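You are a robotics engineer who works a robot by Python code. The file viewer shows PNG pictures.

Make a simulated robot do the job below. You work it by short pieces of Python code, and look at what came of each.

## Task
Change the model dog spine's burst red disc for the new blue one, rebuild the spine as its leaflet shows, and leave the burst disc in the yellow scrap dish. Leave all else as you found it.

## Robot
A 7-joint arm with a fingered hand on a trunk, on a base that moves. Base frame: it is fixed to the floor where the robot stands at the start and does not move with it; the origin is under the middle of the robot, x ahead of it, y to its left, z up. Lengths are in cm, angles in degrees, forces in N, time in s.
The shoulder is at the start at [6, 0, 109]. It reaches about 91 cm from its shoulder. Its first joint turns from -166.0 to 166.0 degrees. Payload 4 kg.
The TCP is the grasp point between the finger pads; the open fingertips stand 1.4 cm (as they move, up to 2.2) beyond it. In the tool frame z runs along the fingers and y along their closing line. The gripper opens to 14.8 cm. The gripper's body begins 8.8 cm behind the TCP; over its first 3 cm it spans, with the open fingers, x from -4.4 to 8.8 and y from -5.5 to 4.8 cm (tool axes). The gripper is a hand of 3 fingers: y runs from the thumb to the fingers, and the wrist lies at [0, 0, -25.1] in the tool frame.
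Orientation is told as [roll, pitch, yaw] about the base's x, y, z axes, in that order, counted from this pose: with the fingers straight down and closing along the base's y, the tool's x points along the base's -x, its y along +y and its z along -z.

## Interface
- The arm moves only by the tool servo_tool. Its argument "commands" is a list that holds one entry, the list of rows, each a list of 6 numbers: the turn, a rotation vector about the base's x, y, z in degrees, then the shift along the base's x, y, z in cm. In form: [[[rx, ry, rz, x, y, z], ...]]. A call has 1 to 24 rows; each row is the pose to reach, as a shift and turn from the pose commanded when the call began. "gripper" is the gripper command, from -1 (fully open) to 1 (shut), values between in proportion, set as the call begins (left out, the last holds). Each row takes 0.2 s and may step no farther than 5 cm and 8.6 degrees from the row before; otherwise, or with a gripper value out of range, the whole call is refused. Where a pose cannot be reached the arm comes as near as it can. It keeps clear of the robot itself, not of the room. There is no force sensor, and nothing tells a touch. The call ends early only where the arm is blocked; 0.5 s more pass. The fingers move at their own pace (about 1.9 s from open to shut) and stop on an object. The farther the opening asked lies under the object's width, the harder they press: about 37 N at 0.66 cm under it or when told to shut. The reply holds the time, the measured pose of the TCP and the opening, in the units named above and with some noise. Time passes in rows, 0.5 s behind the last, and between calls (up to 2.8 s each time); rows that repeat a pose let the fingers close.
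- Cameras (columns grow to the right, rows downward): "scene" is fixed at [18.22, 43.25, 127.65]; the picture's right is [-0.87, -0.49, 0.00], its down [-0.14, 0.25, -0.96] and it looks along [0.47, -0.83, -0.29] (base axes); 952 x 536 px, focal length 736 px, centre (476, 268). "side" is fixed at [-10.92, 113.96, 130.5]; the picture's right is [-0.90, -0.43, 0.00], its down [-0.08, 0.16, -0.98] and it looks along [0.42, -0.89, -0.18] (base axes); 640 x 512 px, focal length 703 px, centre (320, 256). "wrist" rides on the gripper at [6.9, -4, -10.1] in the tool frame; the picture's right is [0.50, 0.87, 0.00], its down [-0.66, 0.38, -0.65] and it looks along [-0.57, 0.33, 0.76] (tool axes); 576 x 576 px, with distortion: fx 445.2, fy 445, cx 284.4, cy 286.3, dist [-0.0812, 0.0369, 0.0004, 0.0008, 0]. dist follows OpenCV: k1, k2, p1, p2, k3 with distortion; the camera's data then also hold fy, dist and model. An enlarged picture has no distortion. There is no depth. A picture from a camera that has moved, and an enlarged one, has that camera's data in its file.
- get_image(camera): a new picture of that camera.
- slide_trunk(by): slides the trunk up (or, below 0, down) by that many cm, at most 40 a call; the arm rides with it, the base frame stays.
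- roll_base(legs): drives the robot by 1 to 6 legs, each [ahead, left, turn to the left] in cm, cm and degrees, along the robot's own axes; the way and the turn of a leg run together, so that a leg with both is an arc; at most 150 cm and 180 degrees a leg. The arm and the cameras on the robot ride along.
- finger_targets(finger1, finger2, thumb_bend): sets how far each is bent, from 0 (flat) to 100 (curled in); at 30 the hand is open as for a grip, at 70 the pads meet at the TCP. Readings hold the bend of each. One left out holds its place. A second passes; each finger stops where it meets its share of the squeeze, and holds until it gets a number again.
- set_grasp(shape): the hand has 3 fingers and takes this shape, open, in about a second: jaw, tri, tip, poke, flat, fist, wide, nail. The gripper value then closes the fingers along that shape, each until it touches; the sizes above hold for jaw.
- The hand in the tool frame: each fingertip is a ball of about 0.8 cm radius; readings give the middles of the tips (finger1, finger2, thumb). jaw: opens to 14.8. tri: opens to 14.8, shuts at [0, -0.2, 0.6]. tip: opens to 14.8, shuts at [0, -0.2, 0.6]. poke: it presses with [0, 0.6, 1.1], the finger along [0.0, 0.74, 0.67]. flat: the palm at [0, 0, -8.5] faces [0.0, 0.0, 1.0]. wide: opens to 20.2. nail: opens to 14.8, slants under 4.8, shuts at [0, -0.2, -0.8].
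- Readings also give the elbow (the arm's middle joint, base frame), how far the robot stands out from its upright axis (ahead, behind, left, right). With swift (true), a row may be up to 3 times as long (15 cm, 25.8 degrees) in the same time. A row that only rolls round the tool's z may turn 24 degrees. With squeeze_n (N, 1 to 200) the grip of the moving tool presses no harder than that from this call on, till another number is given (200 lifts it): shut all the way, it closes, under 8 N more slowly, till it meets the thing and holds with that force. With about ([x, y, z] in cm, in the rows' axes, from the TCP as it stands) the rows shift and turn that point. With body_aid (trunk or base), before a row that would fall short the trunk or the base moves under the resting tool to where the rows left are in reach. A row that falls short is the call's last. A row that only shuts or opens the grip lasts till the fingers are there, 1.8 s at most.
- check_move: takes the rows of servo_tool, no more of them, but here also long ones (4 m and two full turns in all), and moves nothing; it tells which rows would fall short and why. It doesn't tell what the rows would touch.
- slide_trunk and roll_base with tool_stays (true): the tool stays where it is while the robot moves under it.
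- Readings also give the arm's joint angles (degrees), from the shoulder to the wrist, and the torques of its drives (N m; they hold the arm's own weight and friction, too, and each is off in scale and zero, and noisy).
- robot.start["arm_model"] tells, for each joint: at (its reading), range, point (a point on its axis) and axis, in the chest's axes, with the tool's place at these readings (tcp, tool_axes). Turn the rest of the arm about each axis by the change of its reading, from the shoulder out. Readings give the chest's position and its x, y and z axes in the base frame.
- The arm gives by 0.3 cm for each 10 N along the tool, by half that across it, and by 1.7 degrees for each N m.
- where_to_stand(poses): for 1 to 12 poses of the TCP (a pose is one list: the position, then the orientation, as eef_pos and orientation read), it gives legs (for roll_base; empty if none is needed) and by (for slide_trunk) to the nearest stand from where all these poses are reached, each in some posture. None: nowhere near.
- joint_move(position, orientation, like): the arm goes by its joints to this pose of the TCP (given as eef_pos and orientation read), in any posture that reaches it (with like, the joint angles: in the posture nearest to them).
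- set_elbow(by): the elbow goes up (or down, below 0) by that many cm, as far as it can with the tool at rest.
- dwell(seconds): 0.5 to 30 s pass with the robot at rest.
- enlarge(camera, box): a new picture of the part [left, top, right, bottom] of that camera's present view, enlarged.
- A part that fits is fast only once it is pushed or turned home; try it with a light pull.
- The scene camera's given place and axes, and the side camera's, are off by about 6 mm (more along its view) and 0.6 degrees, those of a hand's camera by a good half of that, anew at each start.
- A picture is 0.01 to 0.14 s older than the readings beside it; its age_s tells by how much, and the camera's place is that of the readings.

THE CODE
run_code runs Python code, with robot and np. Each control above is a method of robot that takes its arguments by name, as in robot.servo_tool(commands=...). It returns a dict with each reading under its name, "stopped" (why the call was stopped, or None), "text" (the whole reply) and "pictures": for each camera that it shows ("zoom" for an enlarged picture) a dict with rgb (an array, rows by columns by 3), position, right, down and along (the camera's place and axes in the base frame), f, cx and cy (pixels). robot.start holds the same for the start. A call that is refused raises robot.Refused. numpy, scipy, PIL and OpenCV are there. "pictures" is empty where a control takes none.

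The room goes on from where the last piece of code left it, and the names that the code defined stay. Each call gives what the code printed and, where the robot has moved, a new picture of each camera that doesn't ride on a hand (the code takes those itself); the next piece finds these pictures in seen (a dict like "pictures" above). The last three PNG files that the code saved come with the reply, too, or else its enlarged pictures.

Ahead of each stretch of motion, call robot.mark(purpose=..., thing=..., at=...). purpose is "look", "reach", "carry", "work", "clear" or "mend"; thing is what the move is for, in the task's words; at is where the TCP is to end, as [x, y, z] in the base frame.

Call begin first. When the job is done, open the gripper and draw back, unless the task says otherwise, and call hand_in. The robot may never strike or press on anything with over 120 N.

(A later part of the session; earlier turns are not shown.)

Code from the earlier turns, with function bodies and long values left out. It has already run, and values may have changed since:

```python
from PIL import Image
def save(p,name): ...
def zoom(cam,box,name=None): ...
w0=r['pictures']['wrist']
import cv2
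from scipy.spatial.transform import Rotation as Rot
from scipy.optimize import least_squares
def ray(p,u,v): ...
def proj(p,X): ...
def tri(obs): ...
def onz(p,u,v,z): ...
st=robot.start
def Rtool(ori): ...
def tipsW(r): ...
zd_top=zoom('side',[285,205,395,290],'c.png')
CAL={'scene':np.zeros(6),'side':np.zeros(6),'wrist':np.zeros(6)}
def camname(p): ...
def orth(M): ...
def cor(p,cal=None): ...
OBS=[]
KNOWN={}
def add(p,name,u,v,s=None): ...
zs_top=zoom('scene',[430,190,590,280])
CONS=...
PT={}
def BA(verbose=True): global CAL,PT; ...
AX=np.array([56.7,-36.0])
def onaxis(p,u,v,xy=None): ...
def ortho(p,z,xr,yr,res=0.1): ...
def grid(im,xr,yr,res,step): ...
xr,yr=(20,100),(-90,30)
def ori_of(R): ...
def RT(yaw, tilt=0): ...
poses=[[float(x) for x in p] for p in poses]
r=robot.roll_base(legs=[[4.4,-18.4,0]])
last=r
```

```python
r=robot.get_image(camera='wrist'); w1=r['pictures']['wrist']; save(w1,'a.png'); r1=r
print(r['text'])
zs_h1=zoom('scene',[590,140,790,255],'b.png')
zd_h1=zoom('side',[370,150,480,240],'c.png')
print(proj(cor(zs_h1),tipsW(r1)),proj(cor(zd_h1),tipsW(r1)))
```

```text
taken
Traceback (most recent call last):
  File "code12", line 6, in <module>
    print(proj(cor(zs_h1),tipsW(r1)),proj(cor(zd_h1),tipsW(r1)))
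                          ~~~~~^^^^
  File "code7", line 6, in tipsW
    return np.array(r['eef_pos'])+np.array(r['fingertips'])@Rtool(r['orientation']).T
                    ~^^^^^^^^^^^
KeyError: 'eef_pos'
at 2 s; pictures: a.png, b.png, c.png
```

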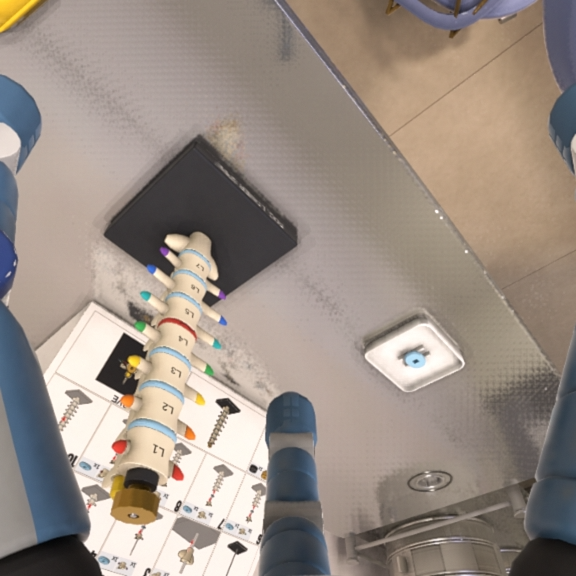

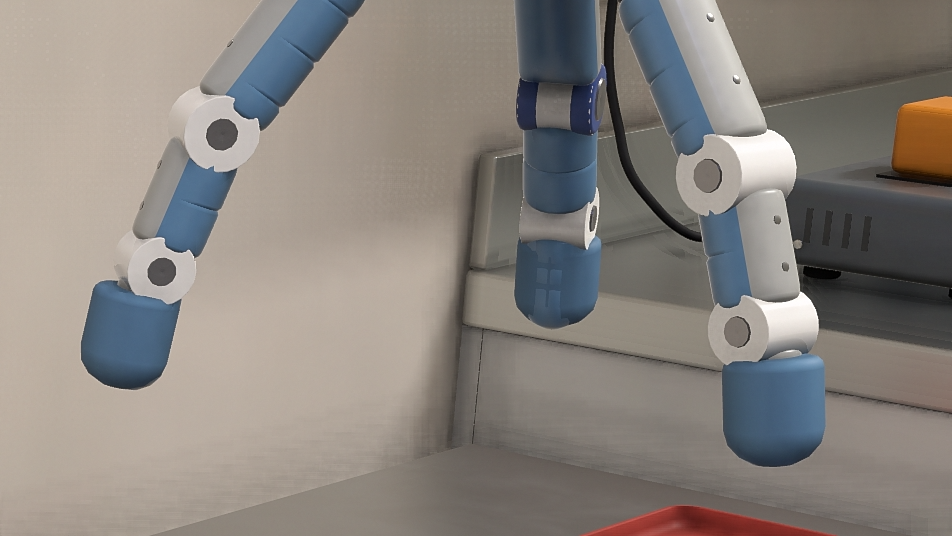

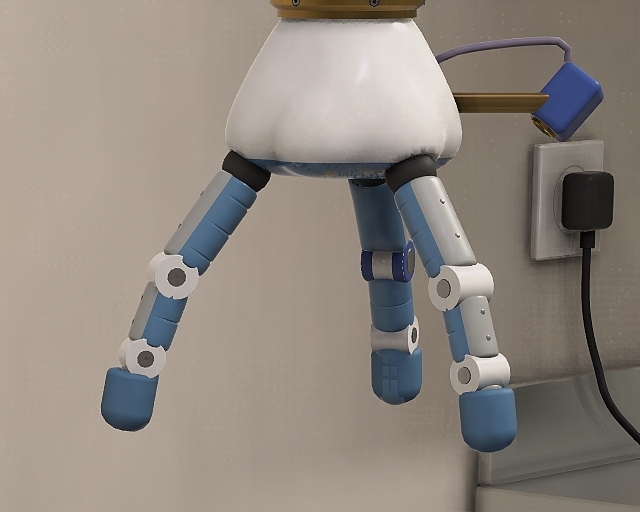

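```python
r1=last
print(proj(cor(zs_h1),tipsW(r1)),proj(cor(zd_h1),tipsW(r1)))
zw1a=zoom('wrist',[85,390,225,530],'a.png')
zw1b=zoom('wrist',[100,270,240,410],'b.png')
zw1c=zoom('wrist',[95,120,305,330],'c.png')
zw1d=zoom('wrist',[360,300,470,410])
```

```text
[[774.748 424.905]
 [133.595 351.31 ]
 [557.719 292.215]] [[489.108 428.997]
 [131.639 409.006]
 [396.93  383.249]]
at 2 s; pictures: a.png, b.png, c.png
```

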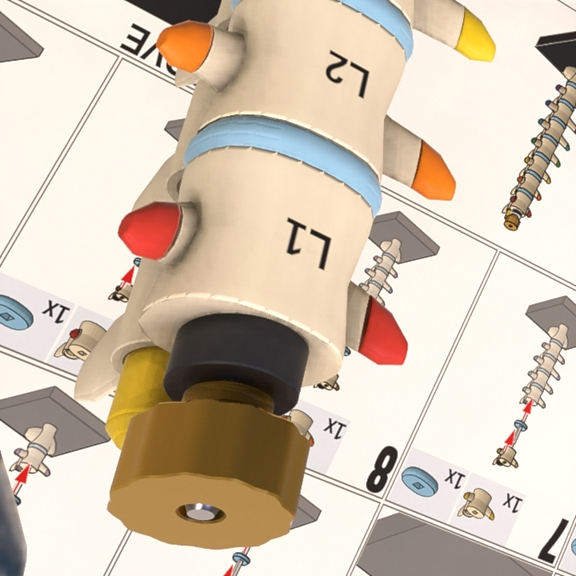

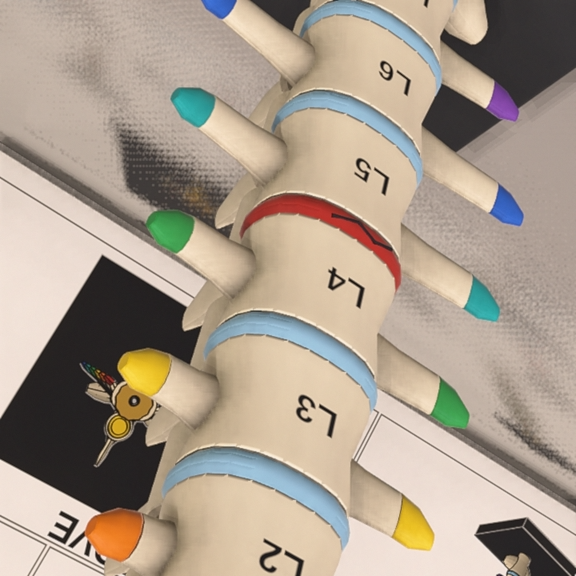

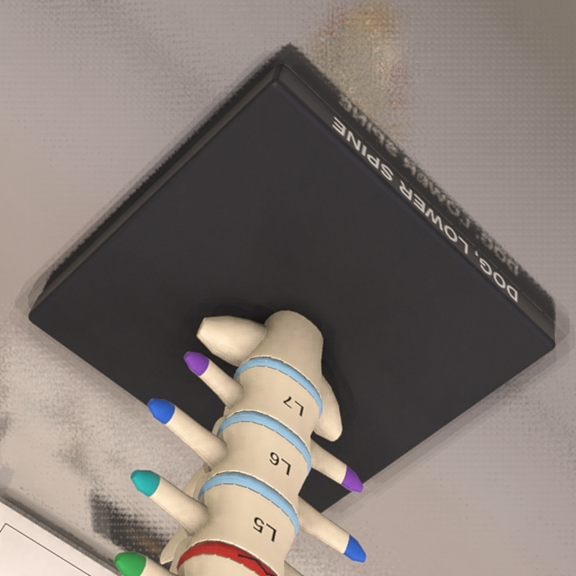

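```python
zs_mid=zoom('scene',[430,270,590,360])
T=tipsW(r1)
for i,n in enumerate(['f1_1','f2_1','th_1']): KNOWN[n]=(T[i],0.08)
for n,uv in zip(['f1_1','f2_1','th_1'],[(774,429),(126,354),(556,296)]): add(zs_h1,n,*uv,3)
for n,uv in zip(['f1_1','f2_1','th_1'],[(488,431),(127,411),(397,386)]): add(zd_h1,n,*uv,2)
add(zw1a,'studtop',200,511,2); add(zw1a,'L1l',401,357,4); add(zw1a,'L1r',123,237,4)
add(zw1c,'near_top',556,343,2); add(zw1c,'right_top',278,78,2.5); add(zw1c,'back_top',28,316,2)
add(zw1c,'purple',358,488,2.5)
add(zs_top,'L1txt',486,264,2); add(zd_top,'L1txt',321,187,1.5); add(zw1a,'L1txt',329,238,2)
add(zs_mid,'L4txt',476,233,2); add(zd_top,'L4txt',320,418,1.5); add(zw1b,'L4txt',363,282,2)
add(zs_mid,'L4l',333,223,3); add(zd_top,'L4l',249,410,2); add(zw1b,'L4l',462,422,3)
add(zs_mid,'L4r',596,138,3); add(zd_top,'L4r',379,381,2); add(zw1b,'L4r',151,223,3)
add(zs_mid,'L3l',349,71,3); add(zd_top,'L3l',256,331,2); add(zw1b,'L3l',427,544,3)
add(zd_top,'L3r',373,307,2); add(zw1b,'L3r',122,364,3); add(zs_top,'L3r',588,478,3)
CONS.append(lambda P:[(P['back_top'][2]-P['near_top'][2])/0.05]+list((P['back_top']+P['near_top']-P['left_top']-P['right_top'])[:2]/0.08)+list((P['L1txt']-P['L4txt'])[:2]/0.08)+[(P['L4l'][2]-P['L4r'][2])/0.05])
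BA()
save(zw1d,'a.png')
```

```text
cost 19.785809762279815 167
{'scene': array([ 0.119, -0.097,  0.225,  0.3  ,  0.952, -0.253]), 'side': array([-0.175, -0.043, -0.753,  0.078, -0.164,  0.028]), 'wrist': array([-0.106, -0.038,  0.268, -0.07 , -0.406, -0.178])}
[0.249 0.208 0.285 0.156 0.17  0.191 0.357 0.333 0.539 0.128 0.134 0.193 0.176 0.145 0.116 0.22  0.284 0.156]
L1l [ 57.354 -33.68  106.944] [0.115 0.174 0.102]
L1r [ 55.675 -38.897 107.031] [0.113 0.17  0.099]
L1txt [ 55.998 -35.677 106.067] [0.105 0.164 0.091]
L3l [ 57.673 -32.945 100.51 ] [0.122 0.178 0.106]
L3r [ 55.401 -39.716 100.538] [0.118 0.173 0.102]
L4l [ 57.807 -32.586  97.316] [0.128 0.184 0.105]
L4r [ 55.289 -40.092  97.337] [0.122 0.178 0.104]
L4txt [ 55.997 -35.722  96.393] [0.115 0.173 0.104]
back_top [ 61.696 -45.987  81.448] [0.202 0.233 0.145]
disc [60.965 -2.891 81.447] [0.211 0.242 0.175]
f1_0 [ 23.741 -15.516 110.251] [0.064 0.078 0.06 ]
f1_1 [ 28.109 -33.768 110.28 ] [0.056 0.078 0.055]
f2_0 [ 38.167 -15.469 110.237] [0.069 0.076 0.059]
f2_1 [ 42.545 -33.698 110.271] [0.071 0.08  0.058]
left_top [ 66.461 -31.894  81.461] [0.217 0.254 0.146]
near_bot [ 52.303 -27.118  79.833] [0.167 0.219 0.155]
near_top [ 52.306 -27.119  81.457] [0.158 0.21  0.136]
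purple [ 57.776 -32.501  87.722] [0.164 0.219 0.135]
right_top [ 47.572 -41.17   81.456] [0.142 0.203 0.134]
studtop [ 56.998 -36.413 110.183] [0.105 0.162 0.093]
th_0 [ 30.916 -27.82  110.255] [0.061 0.079 0.057]
th_1 [ 35.285 -46.066 110.27 ] [0.062 0.079 0.06 ]
at 2 s; pictures: a.png
```

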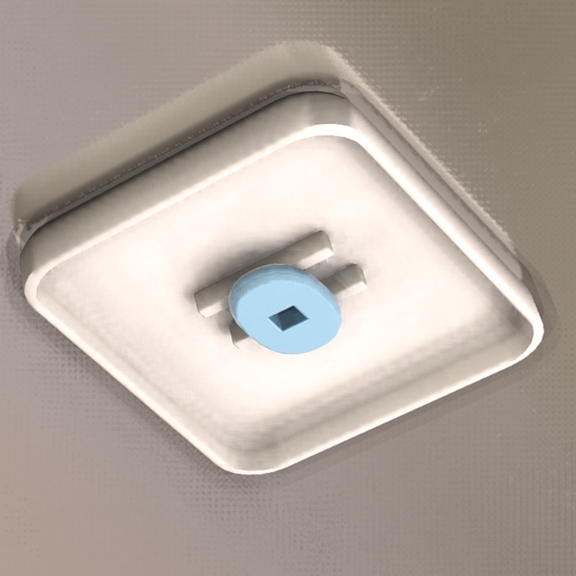

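```python
YB=-18.6
Bv=np.array([np.cos(np.radians(YB)),np.sin(np.radians(YB)),0]);Lv=np.array([-Bv[1],Bv[0],0]);Zv=np.array([0,0,1.])
AX=PT['studtop'][:2].copy()
CP=np.array([35.28,-37.84,110.87]);CR=RT(-0.1)
LOG=[]
def G(w): return float(np.clip(1-2*w/14.8,-1,1))
def brief(r):
    print('t',r['time_s'],'pos',r['eef_pos'],'err',np.array(r['eef_pos'])-CP,'ori',r['orientation'],'rerr',Rot.from_matrix(Rtool(r['orientation'])@CR.T).as_rotvec(degrees=True).round(2),'w',r['gripper_width'],'stopped',r['stopped'])
    print('   q',r['joint angles'],'tq',r['joint torques'],'bend',r['bend'],'tips',r['fingertips'])
def send(poses,quiet=False,**kw):
    """poses: list of (pos,R), absolute; sent in calls of at most 24 rows"""
    global CP,CR,last
    n=len(poses);k=int(np.ceil(n/24));idx=np.linspace(0,n,k+1).round().astype(int)
    for a,b in zip(idx[:-1],idx[1:]):
        rows=[[float(x) for x in np.r_[Rot.from_matrix(R@CR.T).as_rotvec(degrees=True),p-CP]] for p,R in poses[a:b]]
        r=robot.servo_tool(commands=[rows],**kw);last=r
        kw.pop('gripper',None)
        if r['stopped']:
            print('STOPPED',r['text']);CP=np.array(r['eef_pos']);CR=Rtool(r['orientation']);return r
        CP=np.array(poses[b-1][0],float);CR=poses[b-1][1].copy()
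        LOG.append((CP.copy(),CR.copy(),{k:v for k,v in r.items() if k!='pictures'}))
    if not quiet: brief(r)
    return r
def ease(n,a=0.25):
    t=(np.arange(n)+0.5)/n;v=np.minimum(1,np.minimum(t,1-t)/a+0.12);s=np.cumsum(v);return s/s[-1]
def bez(P,s):
    P=[np.array(p,float) for p in P]
    while len(P)>1: P=[a*(1-s)+b*s for a,b in zip(P[:-1],P[1:])]
    return P[0]
ss=np.linspace(0,1,25)[1:]
e=ease(24)
poses=[(bez([CP,CP+[3,0,7],[AX[0]-4,AX[1],117.5],[AX[0],AX[1],116]],s),RT(-0.1-175*t)) for s,t in zip(e,ease(24,0.12))]
print(np.diff([0]+list(175*ease(24,0.12))).max())
robot.mark(purpose='reach',thing='brass nut of the spine',at=[AX[0],AX[1],116])
r=send(poses,gripper=G(6.0));print(r['text']);print(r['pictures'].keys())
r2=r
w2=robot.get_image(camera='wrist')['pictures']['wrist'];save(w2,'a.png')
zs_h2=zoom('scene',[410,100,610,260],'b.png')
```

```text
8.010986495765636
t 7.1 pos [57.03, -36.41, 115.9] err [ 0.032  0.003 -0.1  ] ori [0.0, -0.2, -175.0] rerr [-0.02  0.2   0.1 ] w 6.01 stopped None
   q [-6.0, 31.0, -46.8, 65.7, 22.0, 92.0, 49.4] tq [0.31, -10.35, -2.49, -6.83, 0.06, -0.01, -0.09] bend [54.0, 54.0, 54.0] tips [[3.25, 1.97, 0.64], [-3.31, 1.98, 0.56], [-0.05, -3.78, 0.6]]
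time_s: 7.1
eef_pos: [57.03, -36.41, 115.9]
orientation: [0.0, -0.2, -175.0]
gripper_width: 6.01
shape: jaw
bend: [54.0, 54.0, 54.0]
fingertips: [[3.25, 1.97, 0.64], [-3.31, 1.98, 0.56], [-0.05, -3.78, 0.6]]
joint angles: [-6.0, 31.0, -46.8, 65.7, 22.0, 92.0, 49.4]
joint torques: [0.31, -10.35, -2.49, -6.83, 0.06, -0.01, -0.09]
elbow: [29.78, -18.99, 136.6]
joints allow a turn about the tool's z of: [140.0, -240.0]
trunk travel left (down, up): [-52.5, 6.5]
robot x, y, heading: [4.12, -18.2, -0.0]
stands out: [61.7, 32.8, 31.9, 31.0]
chest position: [4.37, -18.26, 109.09]
chest axes: [[1.0, 0.0, -0.0001], [0.0, 1.0, 0.0], [0.0001, 0.0, 1.0]]
dict_keys([])
at 7 s; pictures: scene, side, a.png, b.png
```

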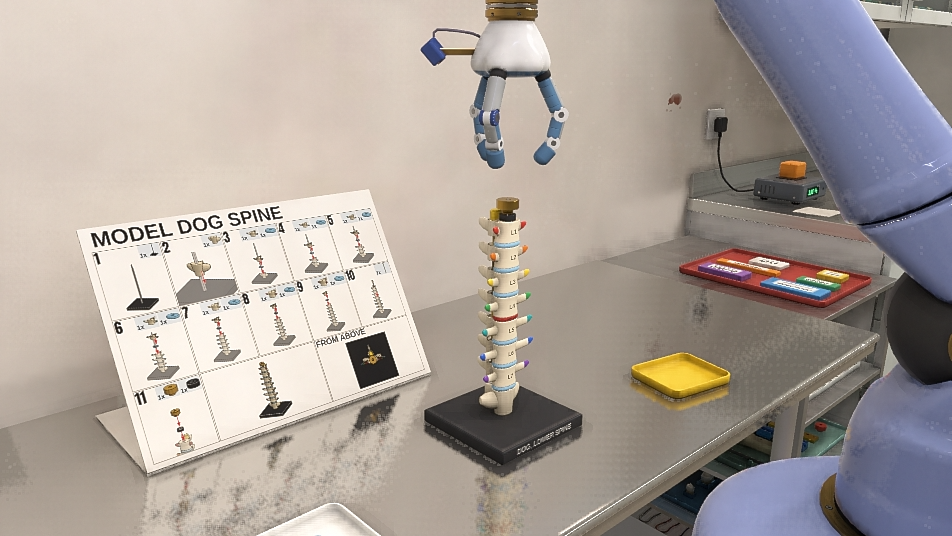

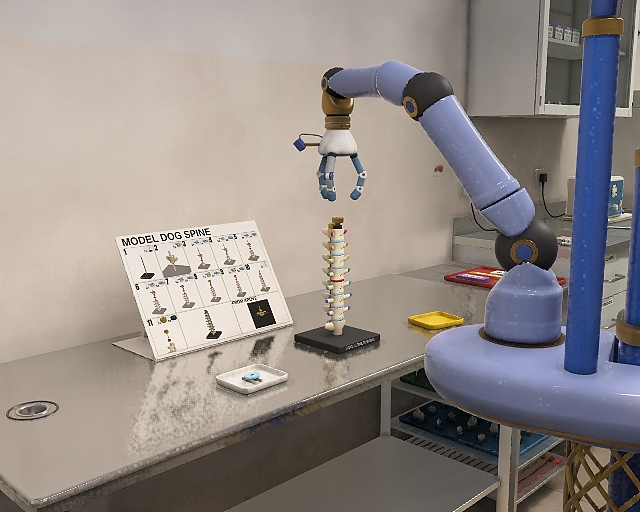

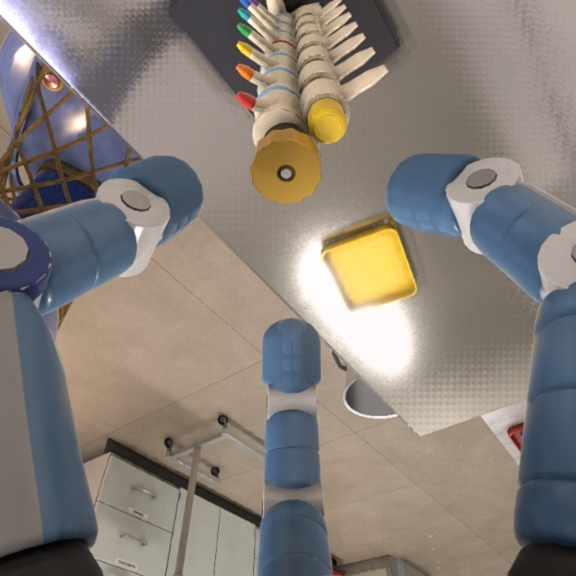

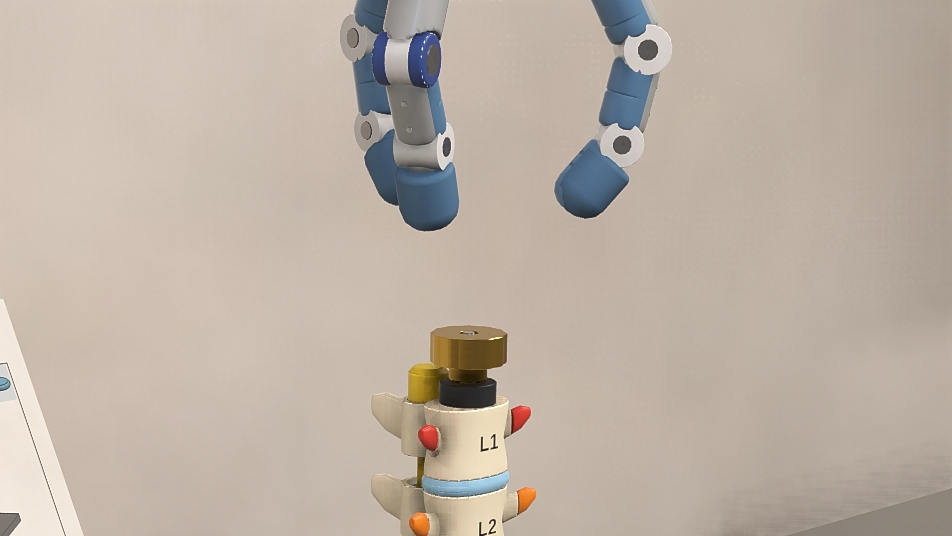

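```python
def draw(p,name,balls=(),pts=(),lines=(),rad=0.8):
    im=p['rgb'].copy();q=cor(p)
    for X in balls:
        uv=proj(q,X);d=(X-q['position'])@q['along']
        cv2.circle(im,tuple((uv*16).round().astype(int)),int(16*rad*q['f']/d),(255,0,0),1,cv2.LINE_AA,4)
    for X in pts:
        uv=proj(q,X);cv2.drawMarker(im,tuple(uv.round().astype(int)),(0,255,0),cv2.MARKER_CROSS,9,1)
    for L in lines:
        uv=proj(q,np.array(L));cv2.polylines(im,[(uv*16).round().astype(np.int32)],False,(255,0,255),1,cv2.LINE_AA,4)
    Image.fromarray(im).save(name)
zw2a=zoom('wrist',[225,40,395,210]);draw(zw2a,'a.png',pts=[PT['studtop'],PT['L1l'],PT['L1r']])
zs_h2=zoom('scene',[460,100,590,175]);draw(zs_h2,'b.png',balls=tipsW(r2))
draw(w2,'c.png',balls=tipsW(r2))
```

```text
at 7 s; pictures: a.png, b.png, c.png
```

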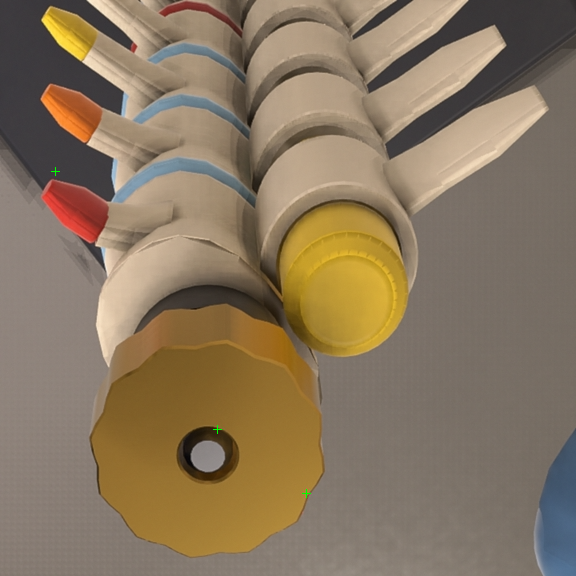

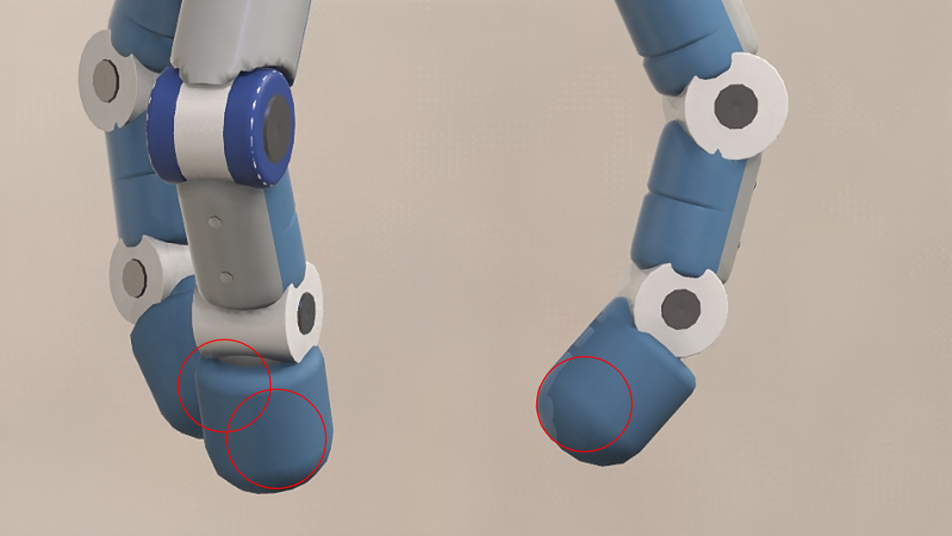

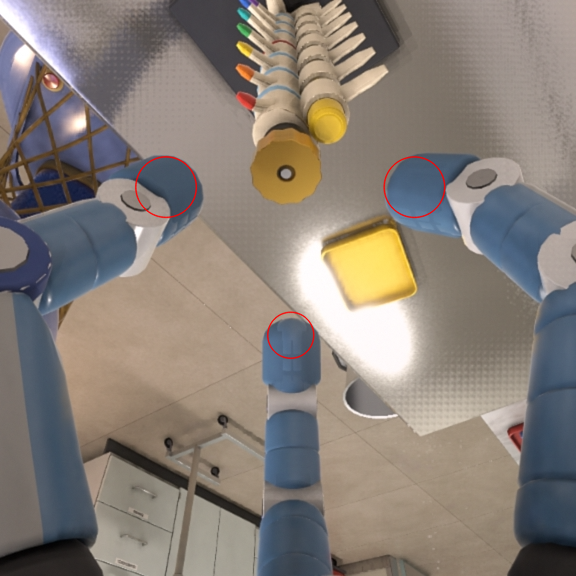

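```python
NU={}
def pkey(p): return tuple(np.round(np.r_[p['position'],p['right']],2))
def cor(p,cal=None,nu=None):
    cal=CAL if cal is None else cal; nu=NU if nu is None else nu
    c=cal[camname(p)]
    if pkey(p) in nu: c=c+nu[pkey(p)]
    M=orth(np.stack([p['right'],p['down'],p['along']],1).astype(float))
    q=dict(p);q['position']=np.array(p['position'])+M@c[:3]
    M2=M@Rot.from_rotvec(c[3:],degrees=True).as_matrix()
    q['right'],q['down'],q['along']=M2.T
    return q
def BA(show=None):
    global CAL,PT,NU
    names=sorted({o[1] for o in OBS});keys=sorted({pkey(o[0]) for o in OBS if camname(o[0])=='wrist'})
    x0=[np.concatenate([CAL[c] for c in('scene','side','wrist')])]
    for n in names:
        if n in PT: x0.append(PT[n])
        elif n in KNOWN: x0.append(KNOWN[n][0])
        else: x0.append(tri([(cor(o[0]),o[2],o[3]) for o in OBS if o[1]==n])[0])
    for k in keys: x0.append(NU.get(k,np.zeros(6)))
    x0=np.concatenate(x0);m=18+3*len(names)
    sig=np.array([.5,.5,.9,.6,.6,.6]*2+[.3,.3,.45,.35,.35,.35]);sn=np.tile([.05,.05,.05,.08,.08,.08],len(keys))
    groups={}
    for i,o in enumerate(OBS): groups.setdefault((pkey(o[0]),o[0]['f'],o[0]['cx'],o[0]['cy']),[]).append(i)
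    UV=np.array([[o[2],o[3]] for o in OBS],float);SG=np.array([o[4] for o in OBS],float)[:,None]
    def unpack(x):
        return {c:x[6*i:6*i+6] for i,c in enumerate(('scene','side','wrist'))},{n:x[18+3*i:21+3*i] for i,n in enumerate(names)},{k:x[m+6*i:m+6*i+6] for i,k in enumerate(keys)}
    def res(x):
        cal,P,nu=unpack(x);E=np.zeros_like(UV)
        for g in groups.values():
            E[g]=proj(cor(OBS[g[0]][0],cal,nu),np.array([P[OBS[i][1]] for i in g])).reshape(-1,2)
        r=[x[:18]/sig,((E-UV)/SG).ravel(),x[m:]/sn]
        for n,(X,s) in KNOWN.items():
            if n in P: r.append((P[n]-X)/s)
        for c in CONS: r.append(np.array(c(P)))
        return np.concatenate(r)
    S=least_squares(res,x0,loss='soft_l1',f_scale=2,max_nfev=30)
    CAL,P,NU=unpack(S.x);PT=dict(P)
    sd=np.sqrt(np.diag(np.linalg.inv(S.jac.T@S.jac)))
    print('cost',round(S.cost,1),len(S.fun)-len(S.x));print(CAL);print(sd[:18])
    for i,n in enumerate(names):
        if show is None or n in show: print(n,P[n],sd[18+3*i:21+3*i])
    for o,e in zip(OBS,S.fun[18:18+2*len(OBS)].reshape(-1,2)):
        if np.abs(e).max()>2.2: print('  big',camname(o[0]),o[1],e)
for rr,sfx in((st,'_0'),(r1,'_1')):
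    T=tipsW(rr)
    for i,n in enumerate(['f1','f2','th']):
        d=T[i]-np.array(rr['eef_pos']);d[2]=0
        KNOWN[n+sfx]=(T[i]+0.22*d/np.linalg.norm(d),0.1)
add(zw2a,'studtop',208,456,1.5);add(zw2a,'L1l',47,187,4);add(zw2a,'L3l',46,12,4)
add(zw2a,'head',347,295,2);add(zs_top,'head',388,115,2.5);add(zd_top,'head',268,118,2)
add(zw1d,'disc',288,318,2)
BA(['studtop','head','near_top','near_bot','disc','L1l','L1r'])
AX=PT['studtop'][:2].copy()
```

```text
cost 19.8 94
{'scene': array([-0.001, -0.057,  0.116,  0.328,  1.058, -0.234]), 'side': array([-0.345,  0.024, -0.834,  0.108, -0.087,  0.054]), 'wrist': array([-0.153, -0.26 ,  0.116, -0.291, -0.156, -0.279])}
[0.255 0.212 0.273 0.155 0.165 0.165 0.378 0.346 0.543 0.132 0.136 0.168 0.098 0.106 0.113 0.175 0.217 0.178]
L1l [ 57.311 -33.604 106.961] [0.082 0.072 0.096]
L1r [ 55.587 -38.859 107.058] [0.093 0.08  0.096]
disc [60.849 -2.724 81.542] [0.162 0.18  0.168]
head [ 58.901 -36.991 108.646] [0.081 0.071 0.1  ]
near_bot [ 52.214 -27.041  79.873] [0.117 0.122 0.157]
near_top [ 52.199 -27.026  81.517] [0.109 0.109 0.143]
studtop [ 56.9   -36.383 110.224] [0.079 0.06  0.086]
at 7 s; pictures: none, as the robot has not moved
```

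```python
def path(P,yaw0,yaw1,tilt0=0,tilt1=0,n=None,v=2.5,a=0.25,w=8.3):
    P=[np.array(p,float) for p in P]
    if n is None:
        n=2
        while True:
            e=ease(n,a);e2=ease(n,0.12)
            pp=np.array([P[0]]+[bez(P,s) for s in e]);RR=[RT(yaw0,tilt0)]+[RT(yaw0+(yaw1-yaw0)*t,tilt0+(tilt1-tilt0)*t) for t in e2]
            if np.linalg.norm(np.diff(pp,axis=0),axis=1).max()<=v and max(np.degrees(Rot.from_matrix(b@a_.T).magnitude()) for a_,b in zip(RR[:-1],RR[1:]))<=w: break
            n+=1
    return [(bez(P,s),RT(yaw0+(yaw1-yaw0)*t,tilt0+(tilt1-tilt0)*t)) for s,t in zip(ease(n,a),ease(n,0.12))]
robot.mark(purpose='reach',thing='brass nut of the spine',at=[AX[0],AX[1],110.5])
r=send(path([CP,[AX[0],AX[1],110.52]],-175.1,-295));print(r['text'].split('elbow')[1][:110])
r3=r
w3=robot.get_image(camera='wrist')['pictures']['wrist']
zw3=zoom('wrist',[190,120,390,320]);draw(zw3,'a.png',pts=[PT['studtop'],PT['L1l'],PT['L1r'],PT['head']])
zs3=zoom('scene',[430,160,590,250]);draw(zs3,'b.png',balls=tipsW(r3))
```

```text
t 10.8 pos [56.98, -36.34, 110.41] err [ 0.08   0.043 -0.11 ] ori [-0.1, -0.1, 65.4] rerr [ 0.05 -0.13  0.4 ] w 6.01 stopped None
   q [-19.2, 41.6, -71.8, 76.0, 39.3, 88.7, 156.7] tq [-0.16, -10.08, -4.55, -5.61, 0.01, -0.05, 0.01] bend [54.0, 54.0, 54.0] tips [[3.25, 1.97, 0.64], [-3.31, 1.98, 0.56], [-0.05, -3.78, 0.6]]
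: [33.38, -14.0, 133.34]
joints allow a turn about the tool's z of: [20.0, -360.0]
trunk travel left (down, up
at 11 s; pictures: scene, side, a.png, b.png
```

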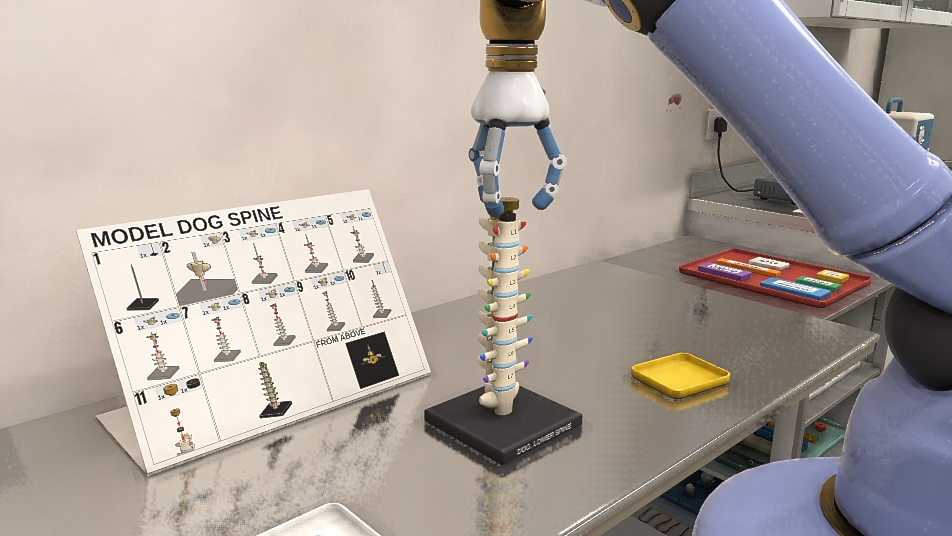

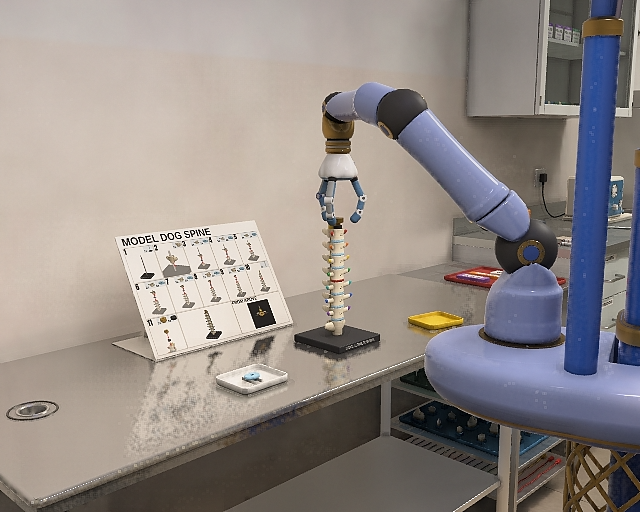

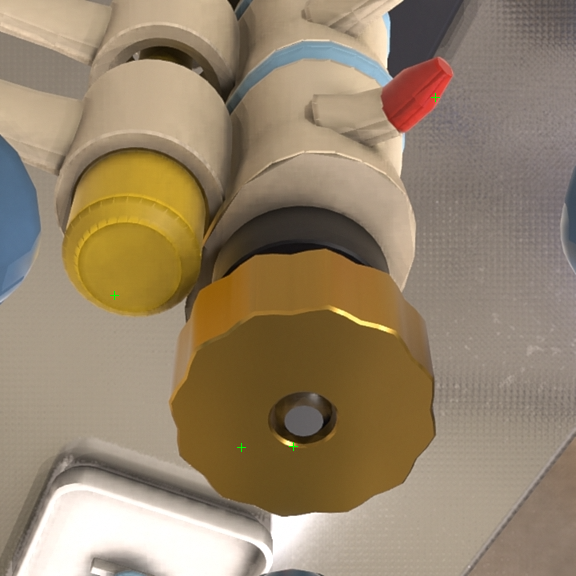

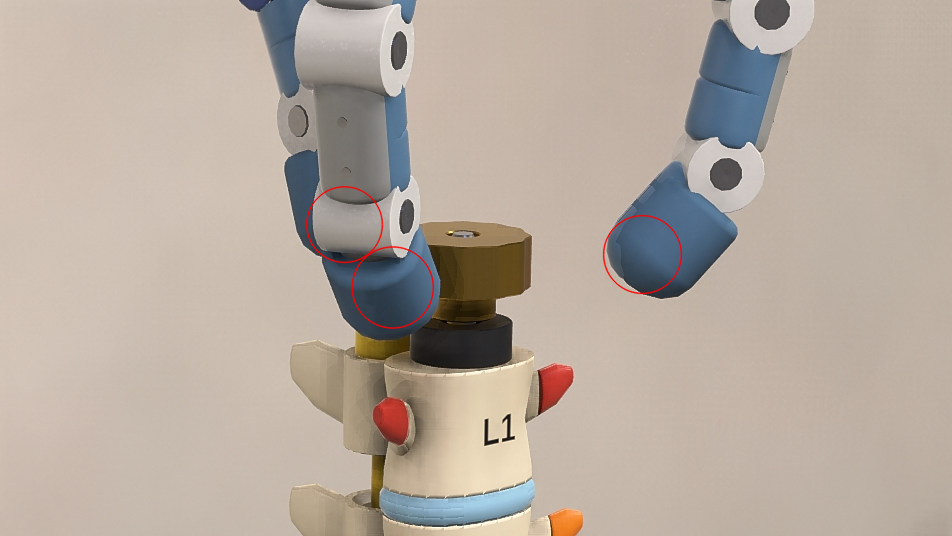

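```python
add(zw3,'studtop',304,420,1.5);add(zw3,'head',130,263,2);add(zw3,'L1r',445,64,4)
BA(['studtop','head','near_top','near_bot','disc','L1l','L1r'])
print(NU)
for p in (zw2a,zw3): print(p['position'],p['along'])
```

```text
cost 26.1 100
{'scene': array([-0.032, -0.096,  0.376,  0.315,  1.147, -0.195]), 'side': array([-0.5  , -0.035, -0.391,  0.093,  0.001,  0.07 ]), 'wrist': array([-0.147, -0.092,  0.197, -0.117, -0.266, -0.076])}
[0.255 0.211 0.224 0.154 0.163 0.161 0.386 0.343 0.437 0.131 0.137 0.164 0.077 0.081 0.099 0.156 0.203 0.149]
L1l [ 57.246 -33.69  106.956] [0.059 0.062 0.094]
L1r [ 55.533 -38.955 107.038] [0.056 0.058 0.093]
disc [60.862 -2.934 81.573] [0.138 0.158 0.154]
head [ 58.786 -37.108 108.581] [0.051 0.053 0.092]
near_bot [ 52.171 -27.123  79.934] [0.106 0.119 0.137]
near_top [ 52.163 -27.11   81.569] [0.097 0.106 0.123]
studtop [ 56.827 -36.46  110.221] [0.045 0.049 0.084]
{(np.float64(23.94), np.float64(-23.79), np.float64(120.99), np.float64(-0.5), np.float64(0.87), np.float64(0.0)): array([-0.019,  0.002, -0.02 ,  0.006, -0.064,  0.001]), (np.float64(28.34), np.float64(-42.1), np.float64(121.05), np.float64(-0.5), np.float64(0.87), np.float64(0.0)): array([ 0.004, -0.011,  0.019, -0.003,  0.034, -0.006]), (np.float64(57.65), np.float64(-44.5), np.float64(120.46), np.float64(-1.0), np.float64(-0.09), np.float64(-0.0)): array([-0.015,  0.074, -0.   , -0.039, -0.013, -0.01 ]), (np.float64(63.41), np.float64(-32.09), np.float64(126.12), np.float64(0.57), np.float64(-0.82), np.float64(-0.0)): array([ 0.026, -0.063,  0.004,  0.029,  0.027,  0.011])}
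[ 63.41 -32.09 126.12] [-0.539 -0.373 -0.755]
[ 57.65 -44.5  120.46] [-0.058  0.652 -0.756]
at 11 s; pictures: none, as the robot has not moved
```

```python
AX=PT['studtop'][:2].copy()
OFF=np.array([0.06,0.025,-0.1])   # measured minus commanded
YAW=-295
robot.mark(purpose='work',thing='brass nut of the spine',at=[AX[0],AX[1],110.4])
p=np.r_[AX,110.42]-OFF
r=send([(p,RT(YAW))]*4,gripper=1,squeeze_n=20)
zw=zoom('wrist',[190,120,390,320]);save(zw,'a.png')
def turn(d,dz=0,step=20,**kw):
    global YAW
    n=max(2,int(np.ceil(abs(d)/step*1.15)));e=ease(n,0.15)
    while np.abs(np.diff(np.r_[0,e])*d).max()>step: n+=1;e=ease(n,0.15)
    p0=CP.copy();y0=YAW
    r=send([(p0+[0,0,dz*s],RT(y0+d*s)) for s in e],**kw)
    YAW=y0+d
    return r
r=turn(90,0,step=12)
zw=zoom('wrist',[190,120,390,320]);draw(zw,'b.png',pts=[PT['studtop'],PT['L1l'],PT['L1r'],PT['head']]);zw4=zw
zs=zoom('scene',[430,160,590,250]);save(zs,'c.png')
```

```text
t 12.1 pos [56.77, -36.47, 110.56] err [0.003 0.015 0.04 ] ori [-0.2, -0.1, 65.3] rerr [ 0.01 -0.22  0.3 ] w 2.79 stopped None
   q [-19.3, 41.4, -71.9, 76.3, 39.1, 88.7, 156.6] tq [0.26, -9.98, -4.43, -5.82, -0.03, 0.17, -0.02] bend [62.0, 62.0, 63.0] tips [[1.99, 1.22, 0.68], [-2.01, 1.18, 0.68], [0.03, -1.96, 0.59]]
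t 14.3 pos [56.91, -36.28, 110.47] err [ 0.143  0.205 -0.05 ] ori [-0.3, 0.0, 155.4] rerr [ 0.27 -0.13  0.4 ] w 2.42 stopped None
   q [-11.7, 32.9, -52.8, 76.3, 26.2, 83.2, 75.0] tq [1.96, -10.42, -4.2, -5.88, -1.0, -0.13, -0.04] bend [65.0, 65.0, 64.0] tips [[1.64, 0.77, 0.41], [-1.59, 1.05, 0.39], [0.01, -1.86, 0.5]]
at 14 s; pictures: scene, side, a.png, b.png, c.png
```

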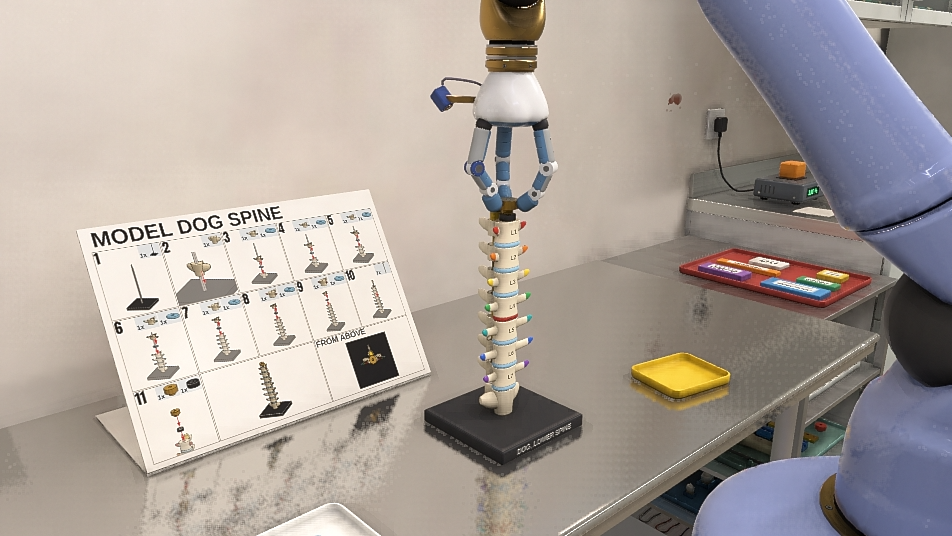

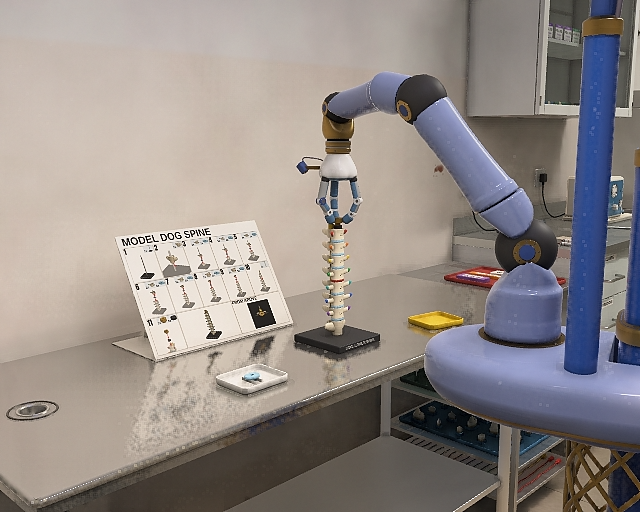

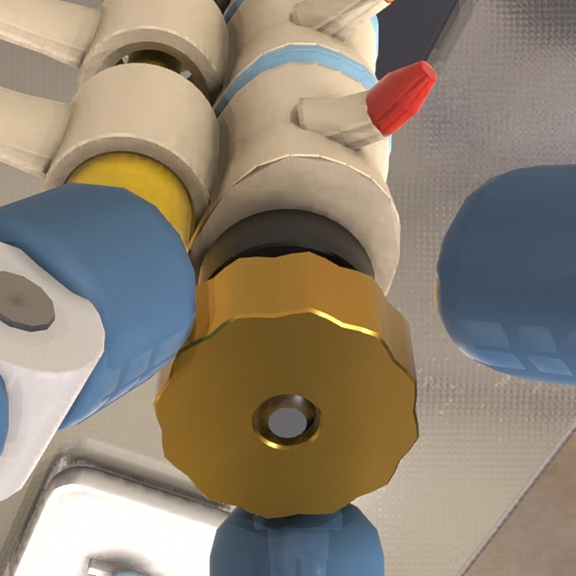

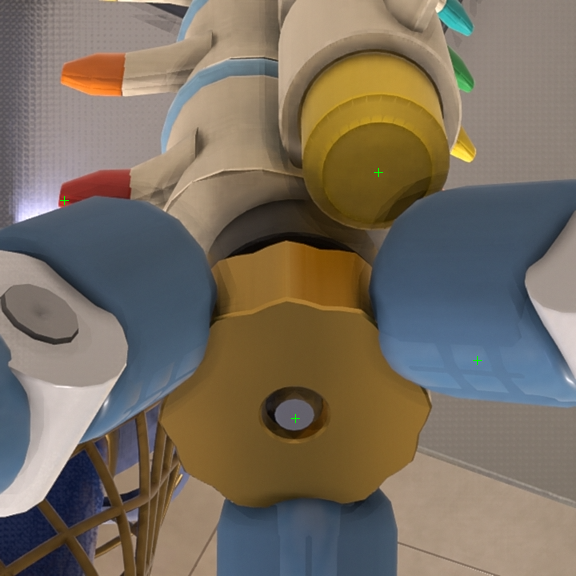

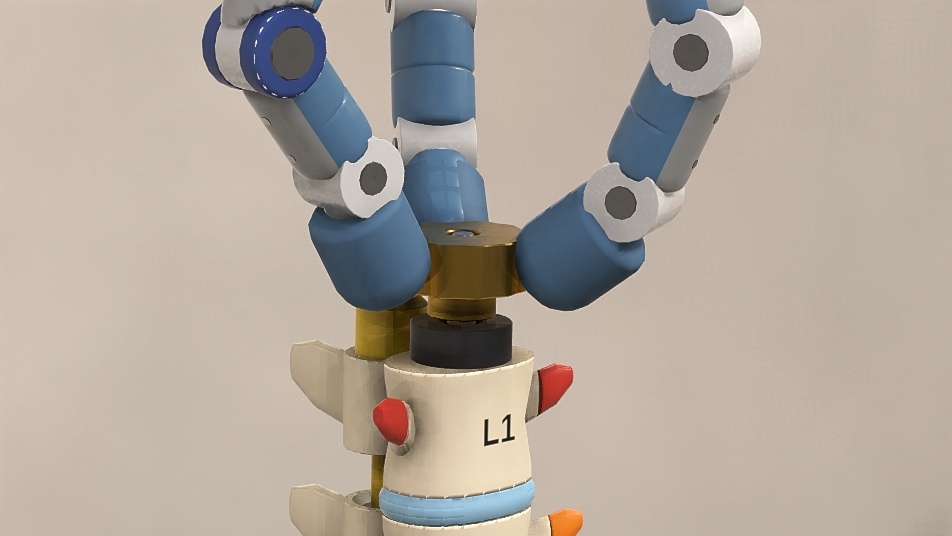

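```python
r=turn(260,0.08,step=20);print(r['text'].split('elbow')[1][:90])
zw=zoom('wrist',[190,120,390,320]);draw(zw,'b.png',pts=[PT['studtop'],PT['L1l'],PT['L1r'],PT['head']]);zw5=zw
zs=zoom('scene',[430,160,590,250]);save(zs,'c.png')
zd=zoom('side',[285,190,395,278]);save(zd,'a.png')
```

```text
t 17.7 pos [56.77, -36.43, 110.54] err [ 0.003  0.055 -0.06 ] ori [0.3, 0.3, 55.2] rerr [-0.07  0.42  0.2 ] w 2.41 stopped None
   q [19.1, 25.0, -3.4, 75.7, 1.4, 79.6, -167.5] tq [0.96, -11.14, -0.94, -8.23, -0.4, -1.03, -0.11] bend [65.0, 64.0, 64.0] tips [[1.38, 1.03, 0.48], [-1.73, 1.01, 0.56], [0.01, -1.71, 0.52]]
: [26.66, -24.17, 138.17]
joints allow a turn about the tool's z of: [360.0, -10.0]
trunk
at 18 s; pictures: scene, side, b.png, c.png, a.png
```

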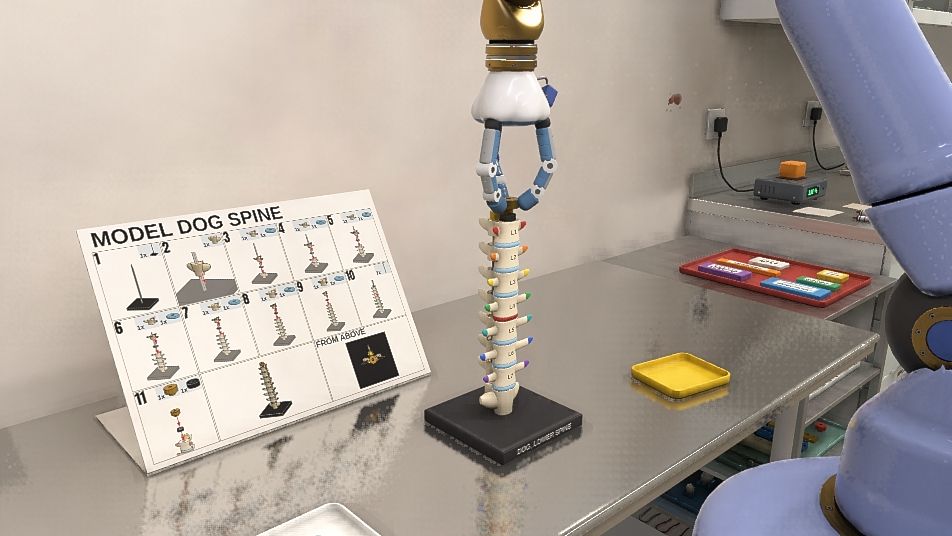

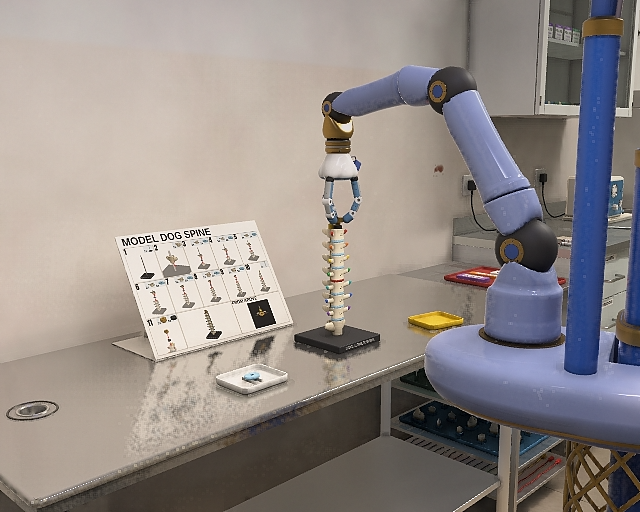

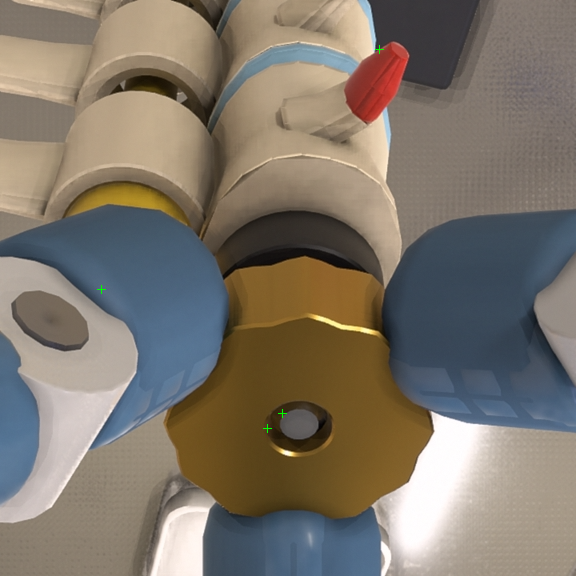

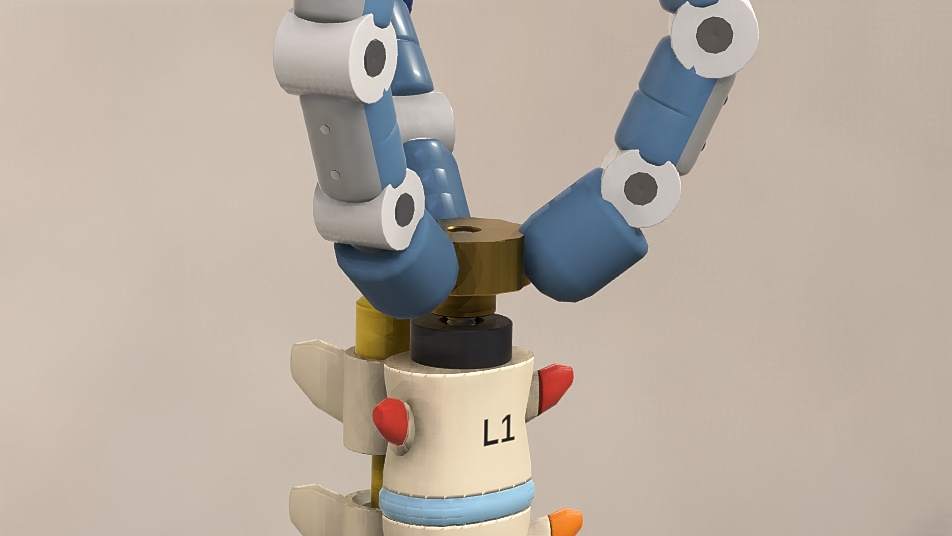

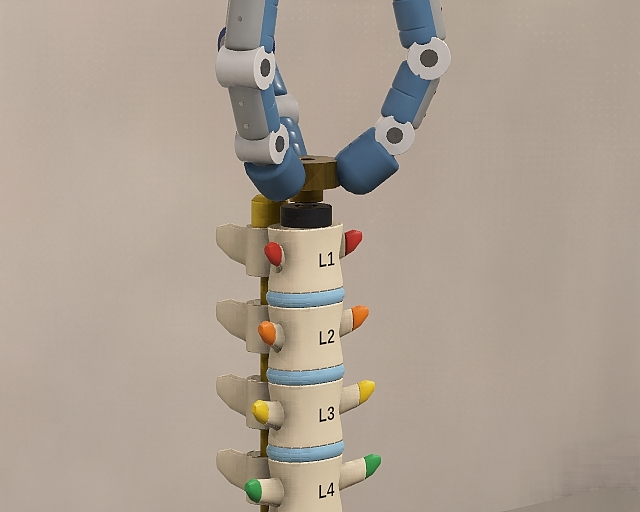

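```python
r=send([(CP+[0,0,0.12],CR),(CP+[0,0,0.25],CR)])
zs=zoom('scene',[430,160,590,250]);save(zs,'c.png')
```

```text
t 18.6 pos [56.72, -36.4, 110.67] err [-0.047  0.085 -0.18 ] ori [0.2, 0.1, 55.0] rerr [ 0.03  0.22 -0.  ] w 2.4 stopped None
   q [19.1, 24.8, -3.4, 75.9, 1.3, 79.5, -167.3] tq [0.95, -13.23, -1.22, -9.86, -0.48, -0.08, 0.0] bend [65.0, 64.0, 64.0] tips [[1.38, 1.03, 0.48], [-1.73, 1.01, 0.56], [0.01, -1.71, 0.52]]
at 19 s; pictures: scene, side, c.png
```

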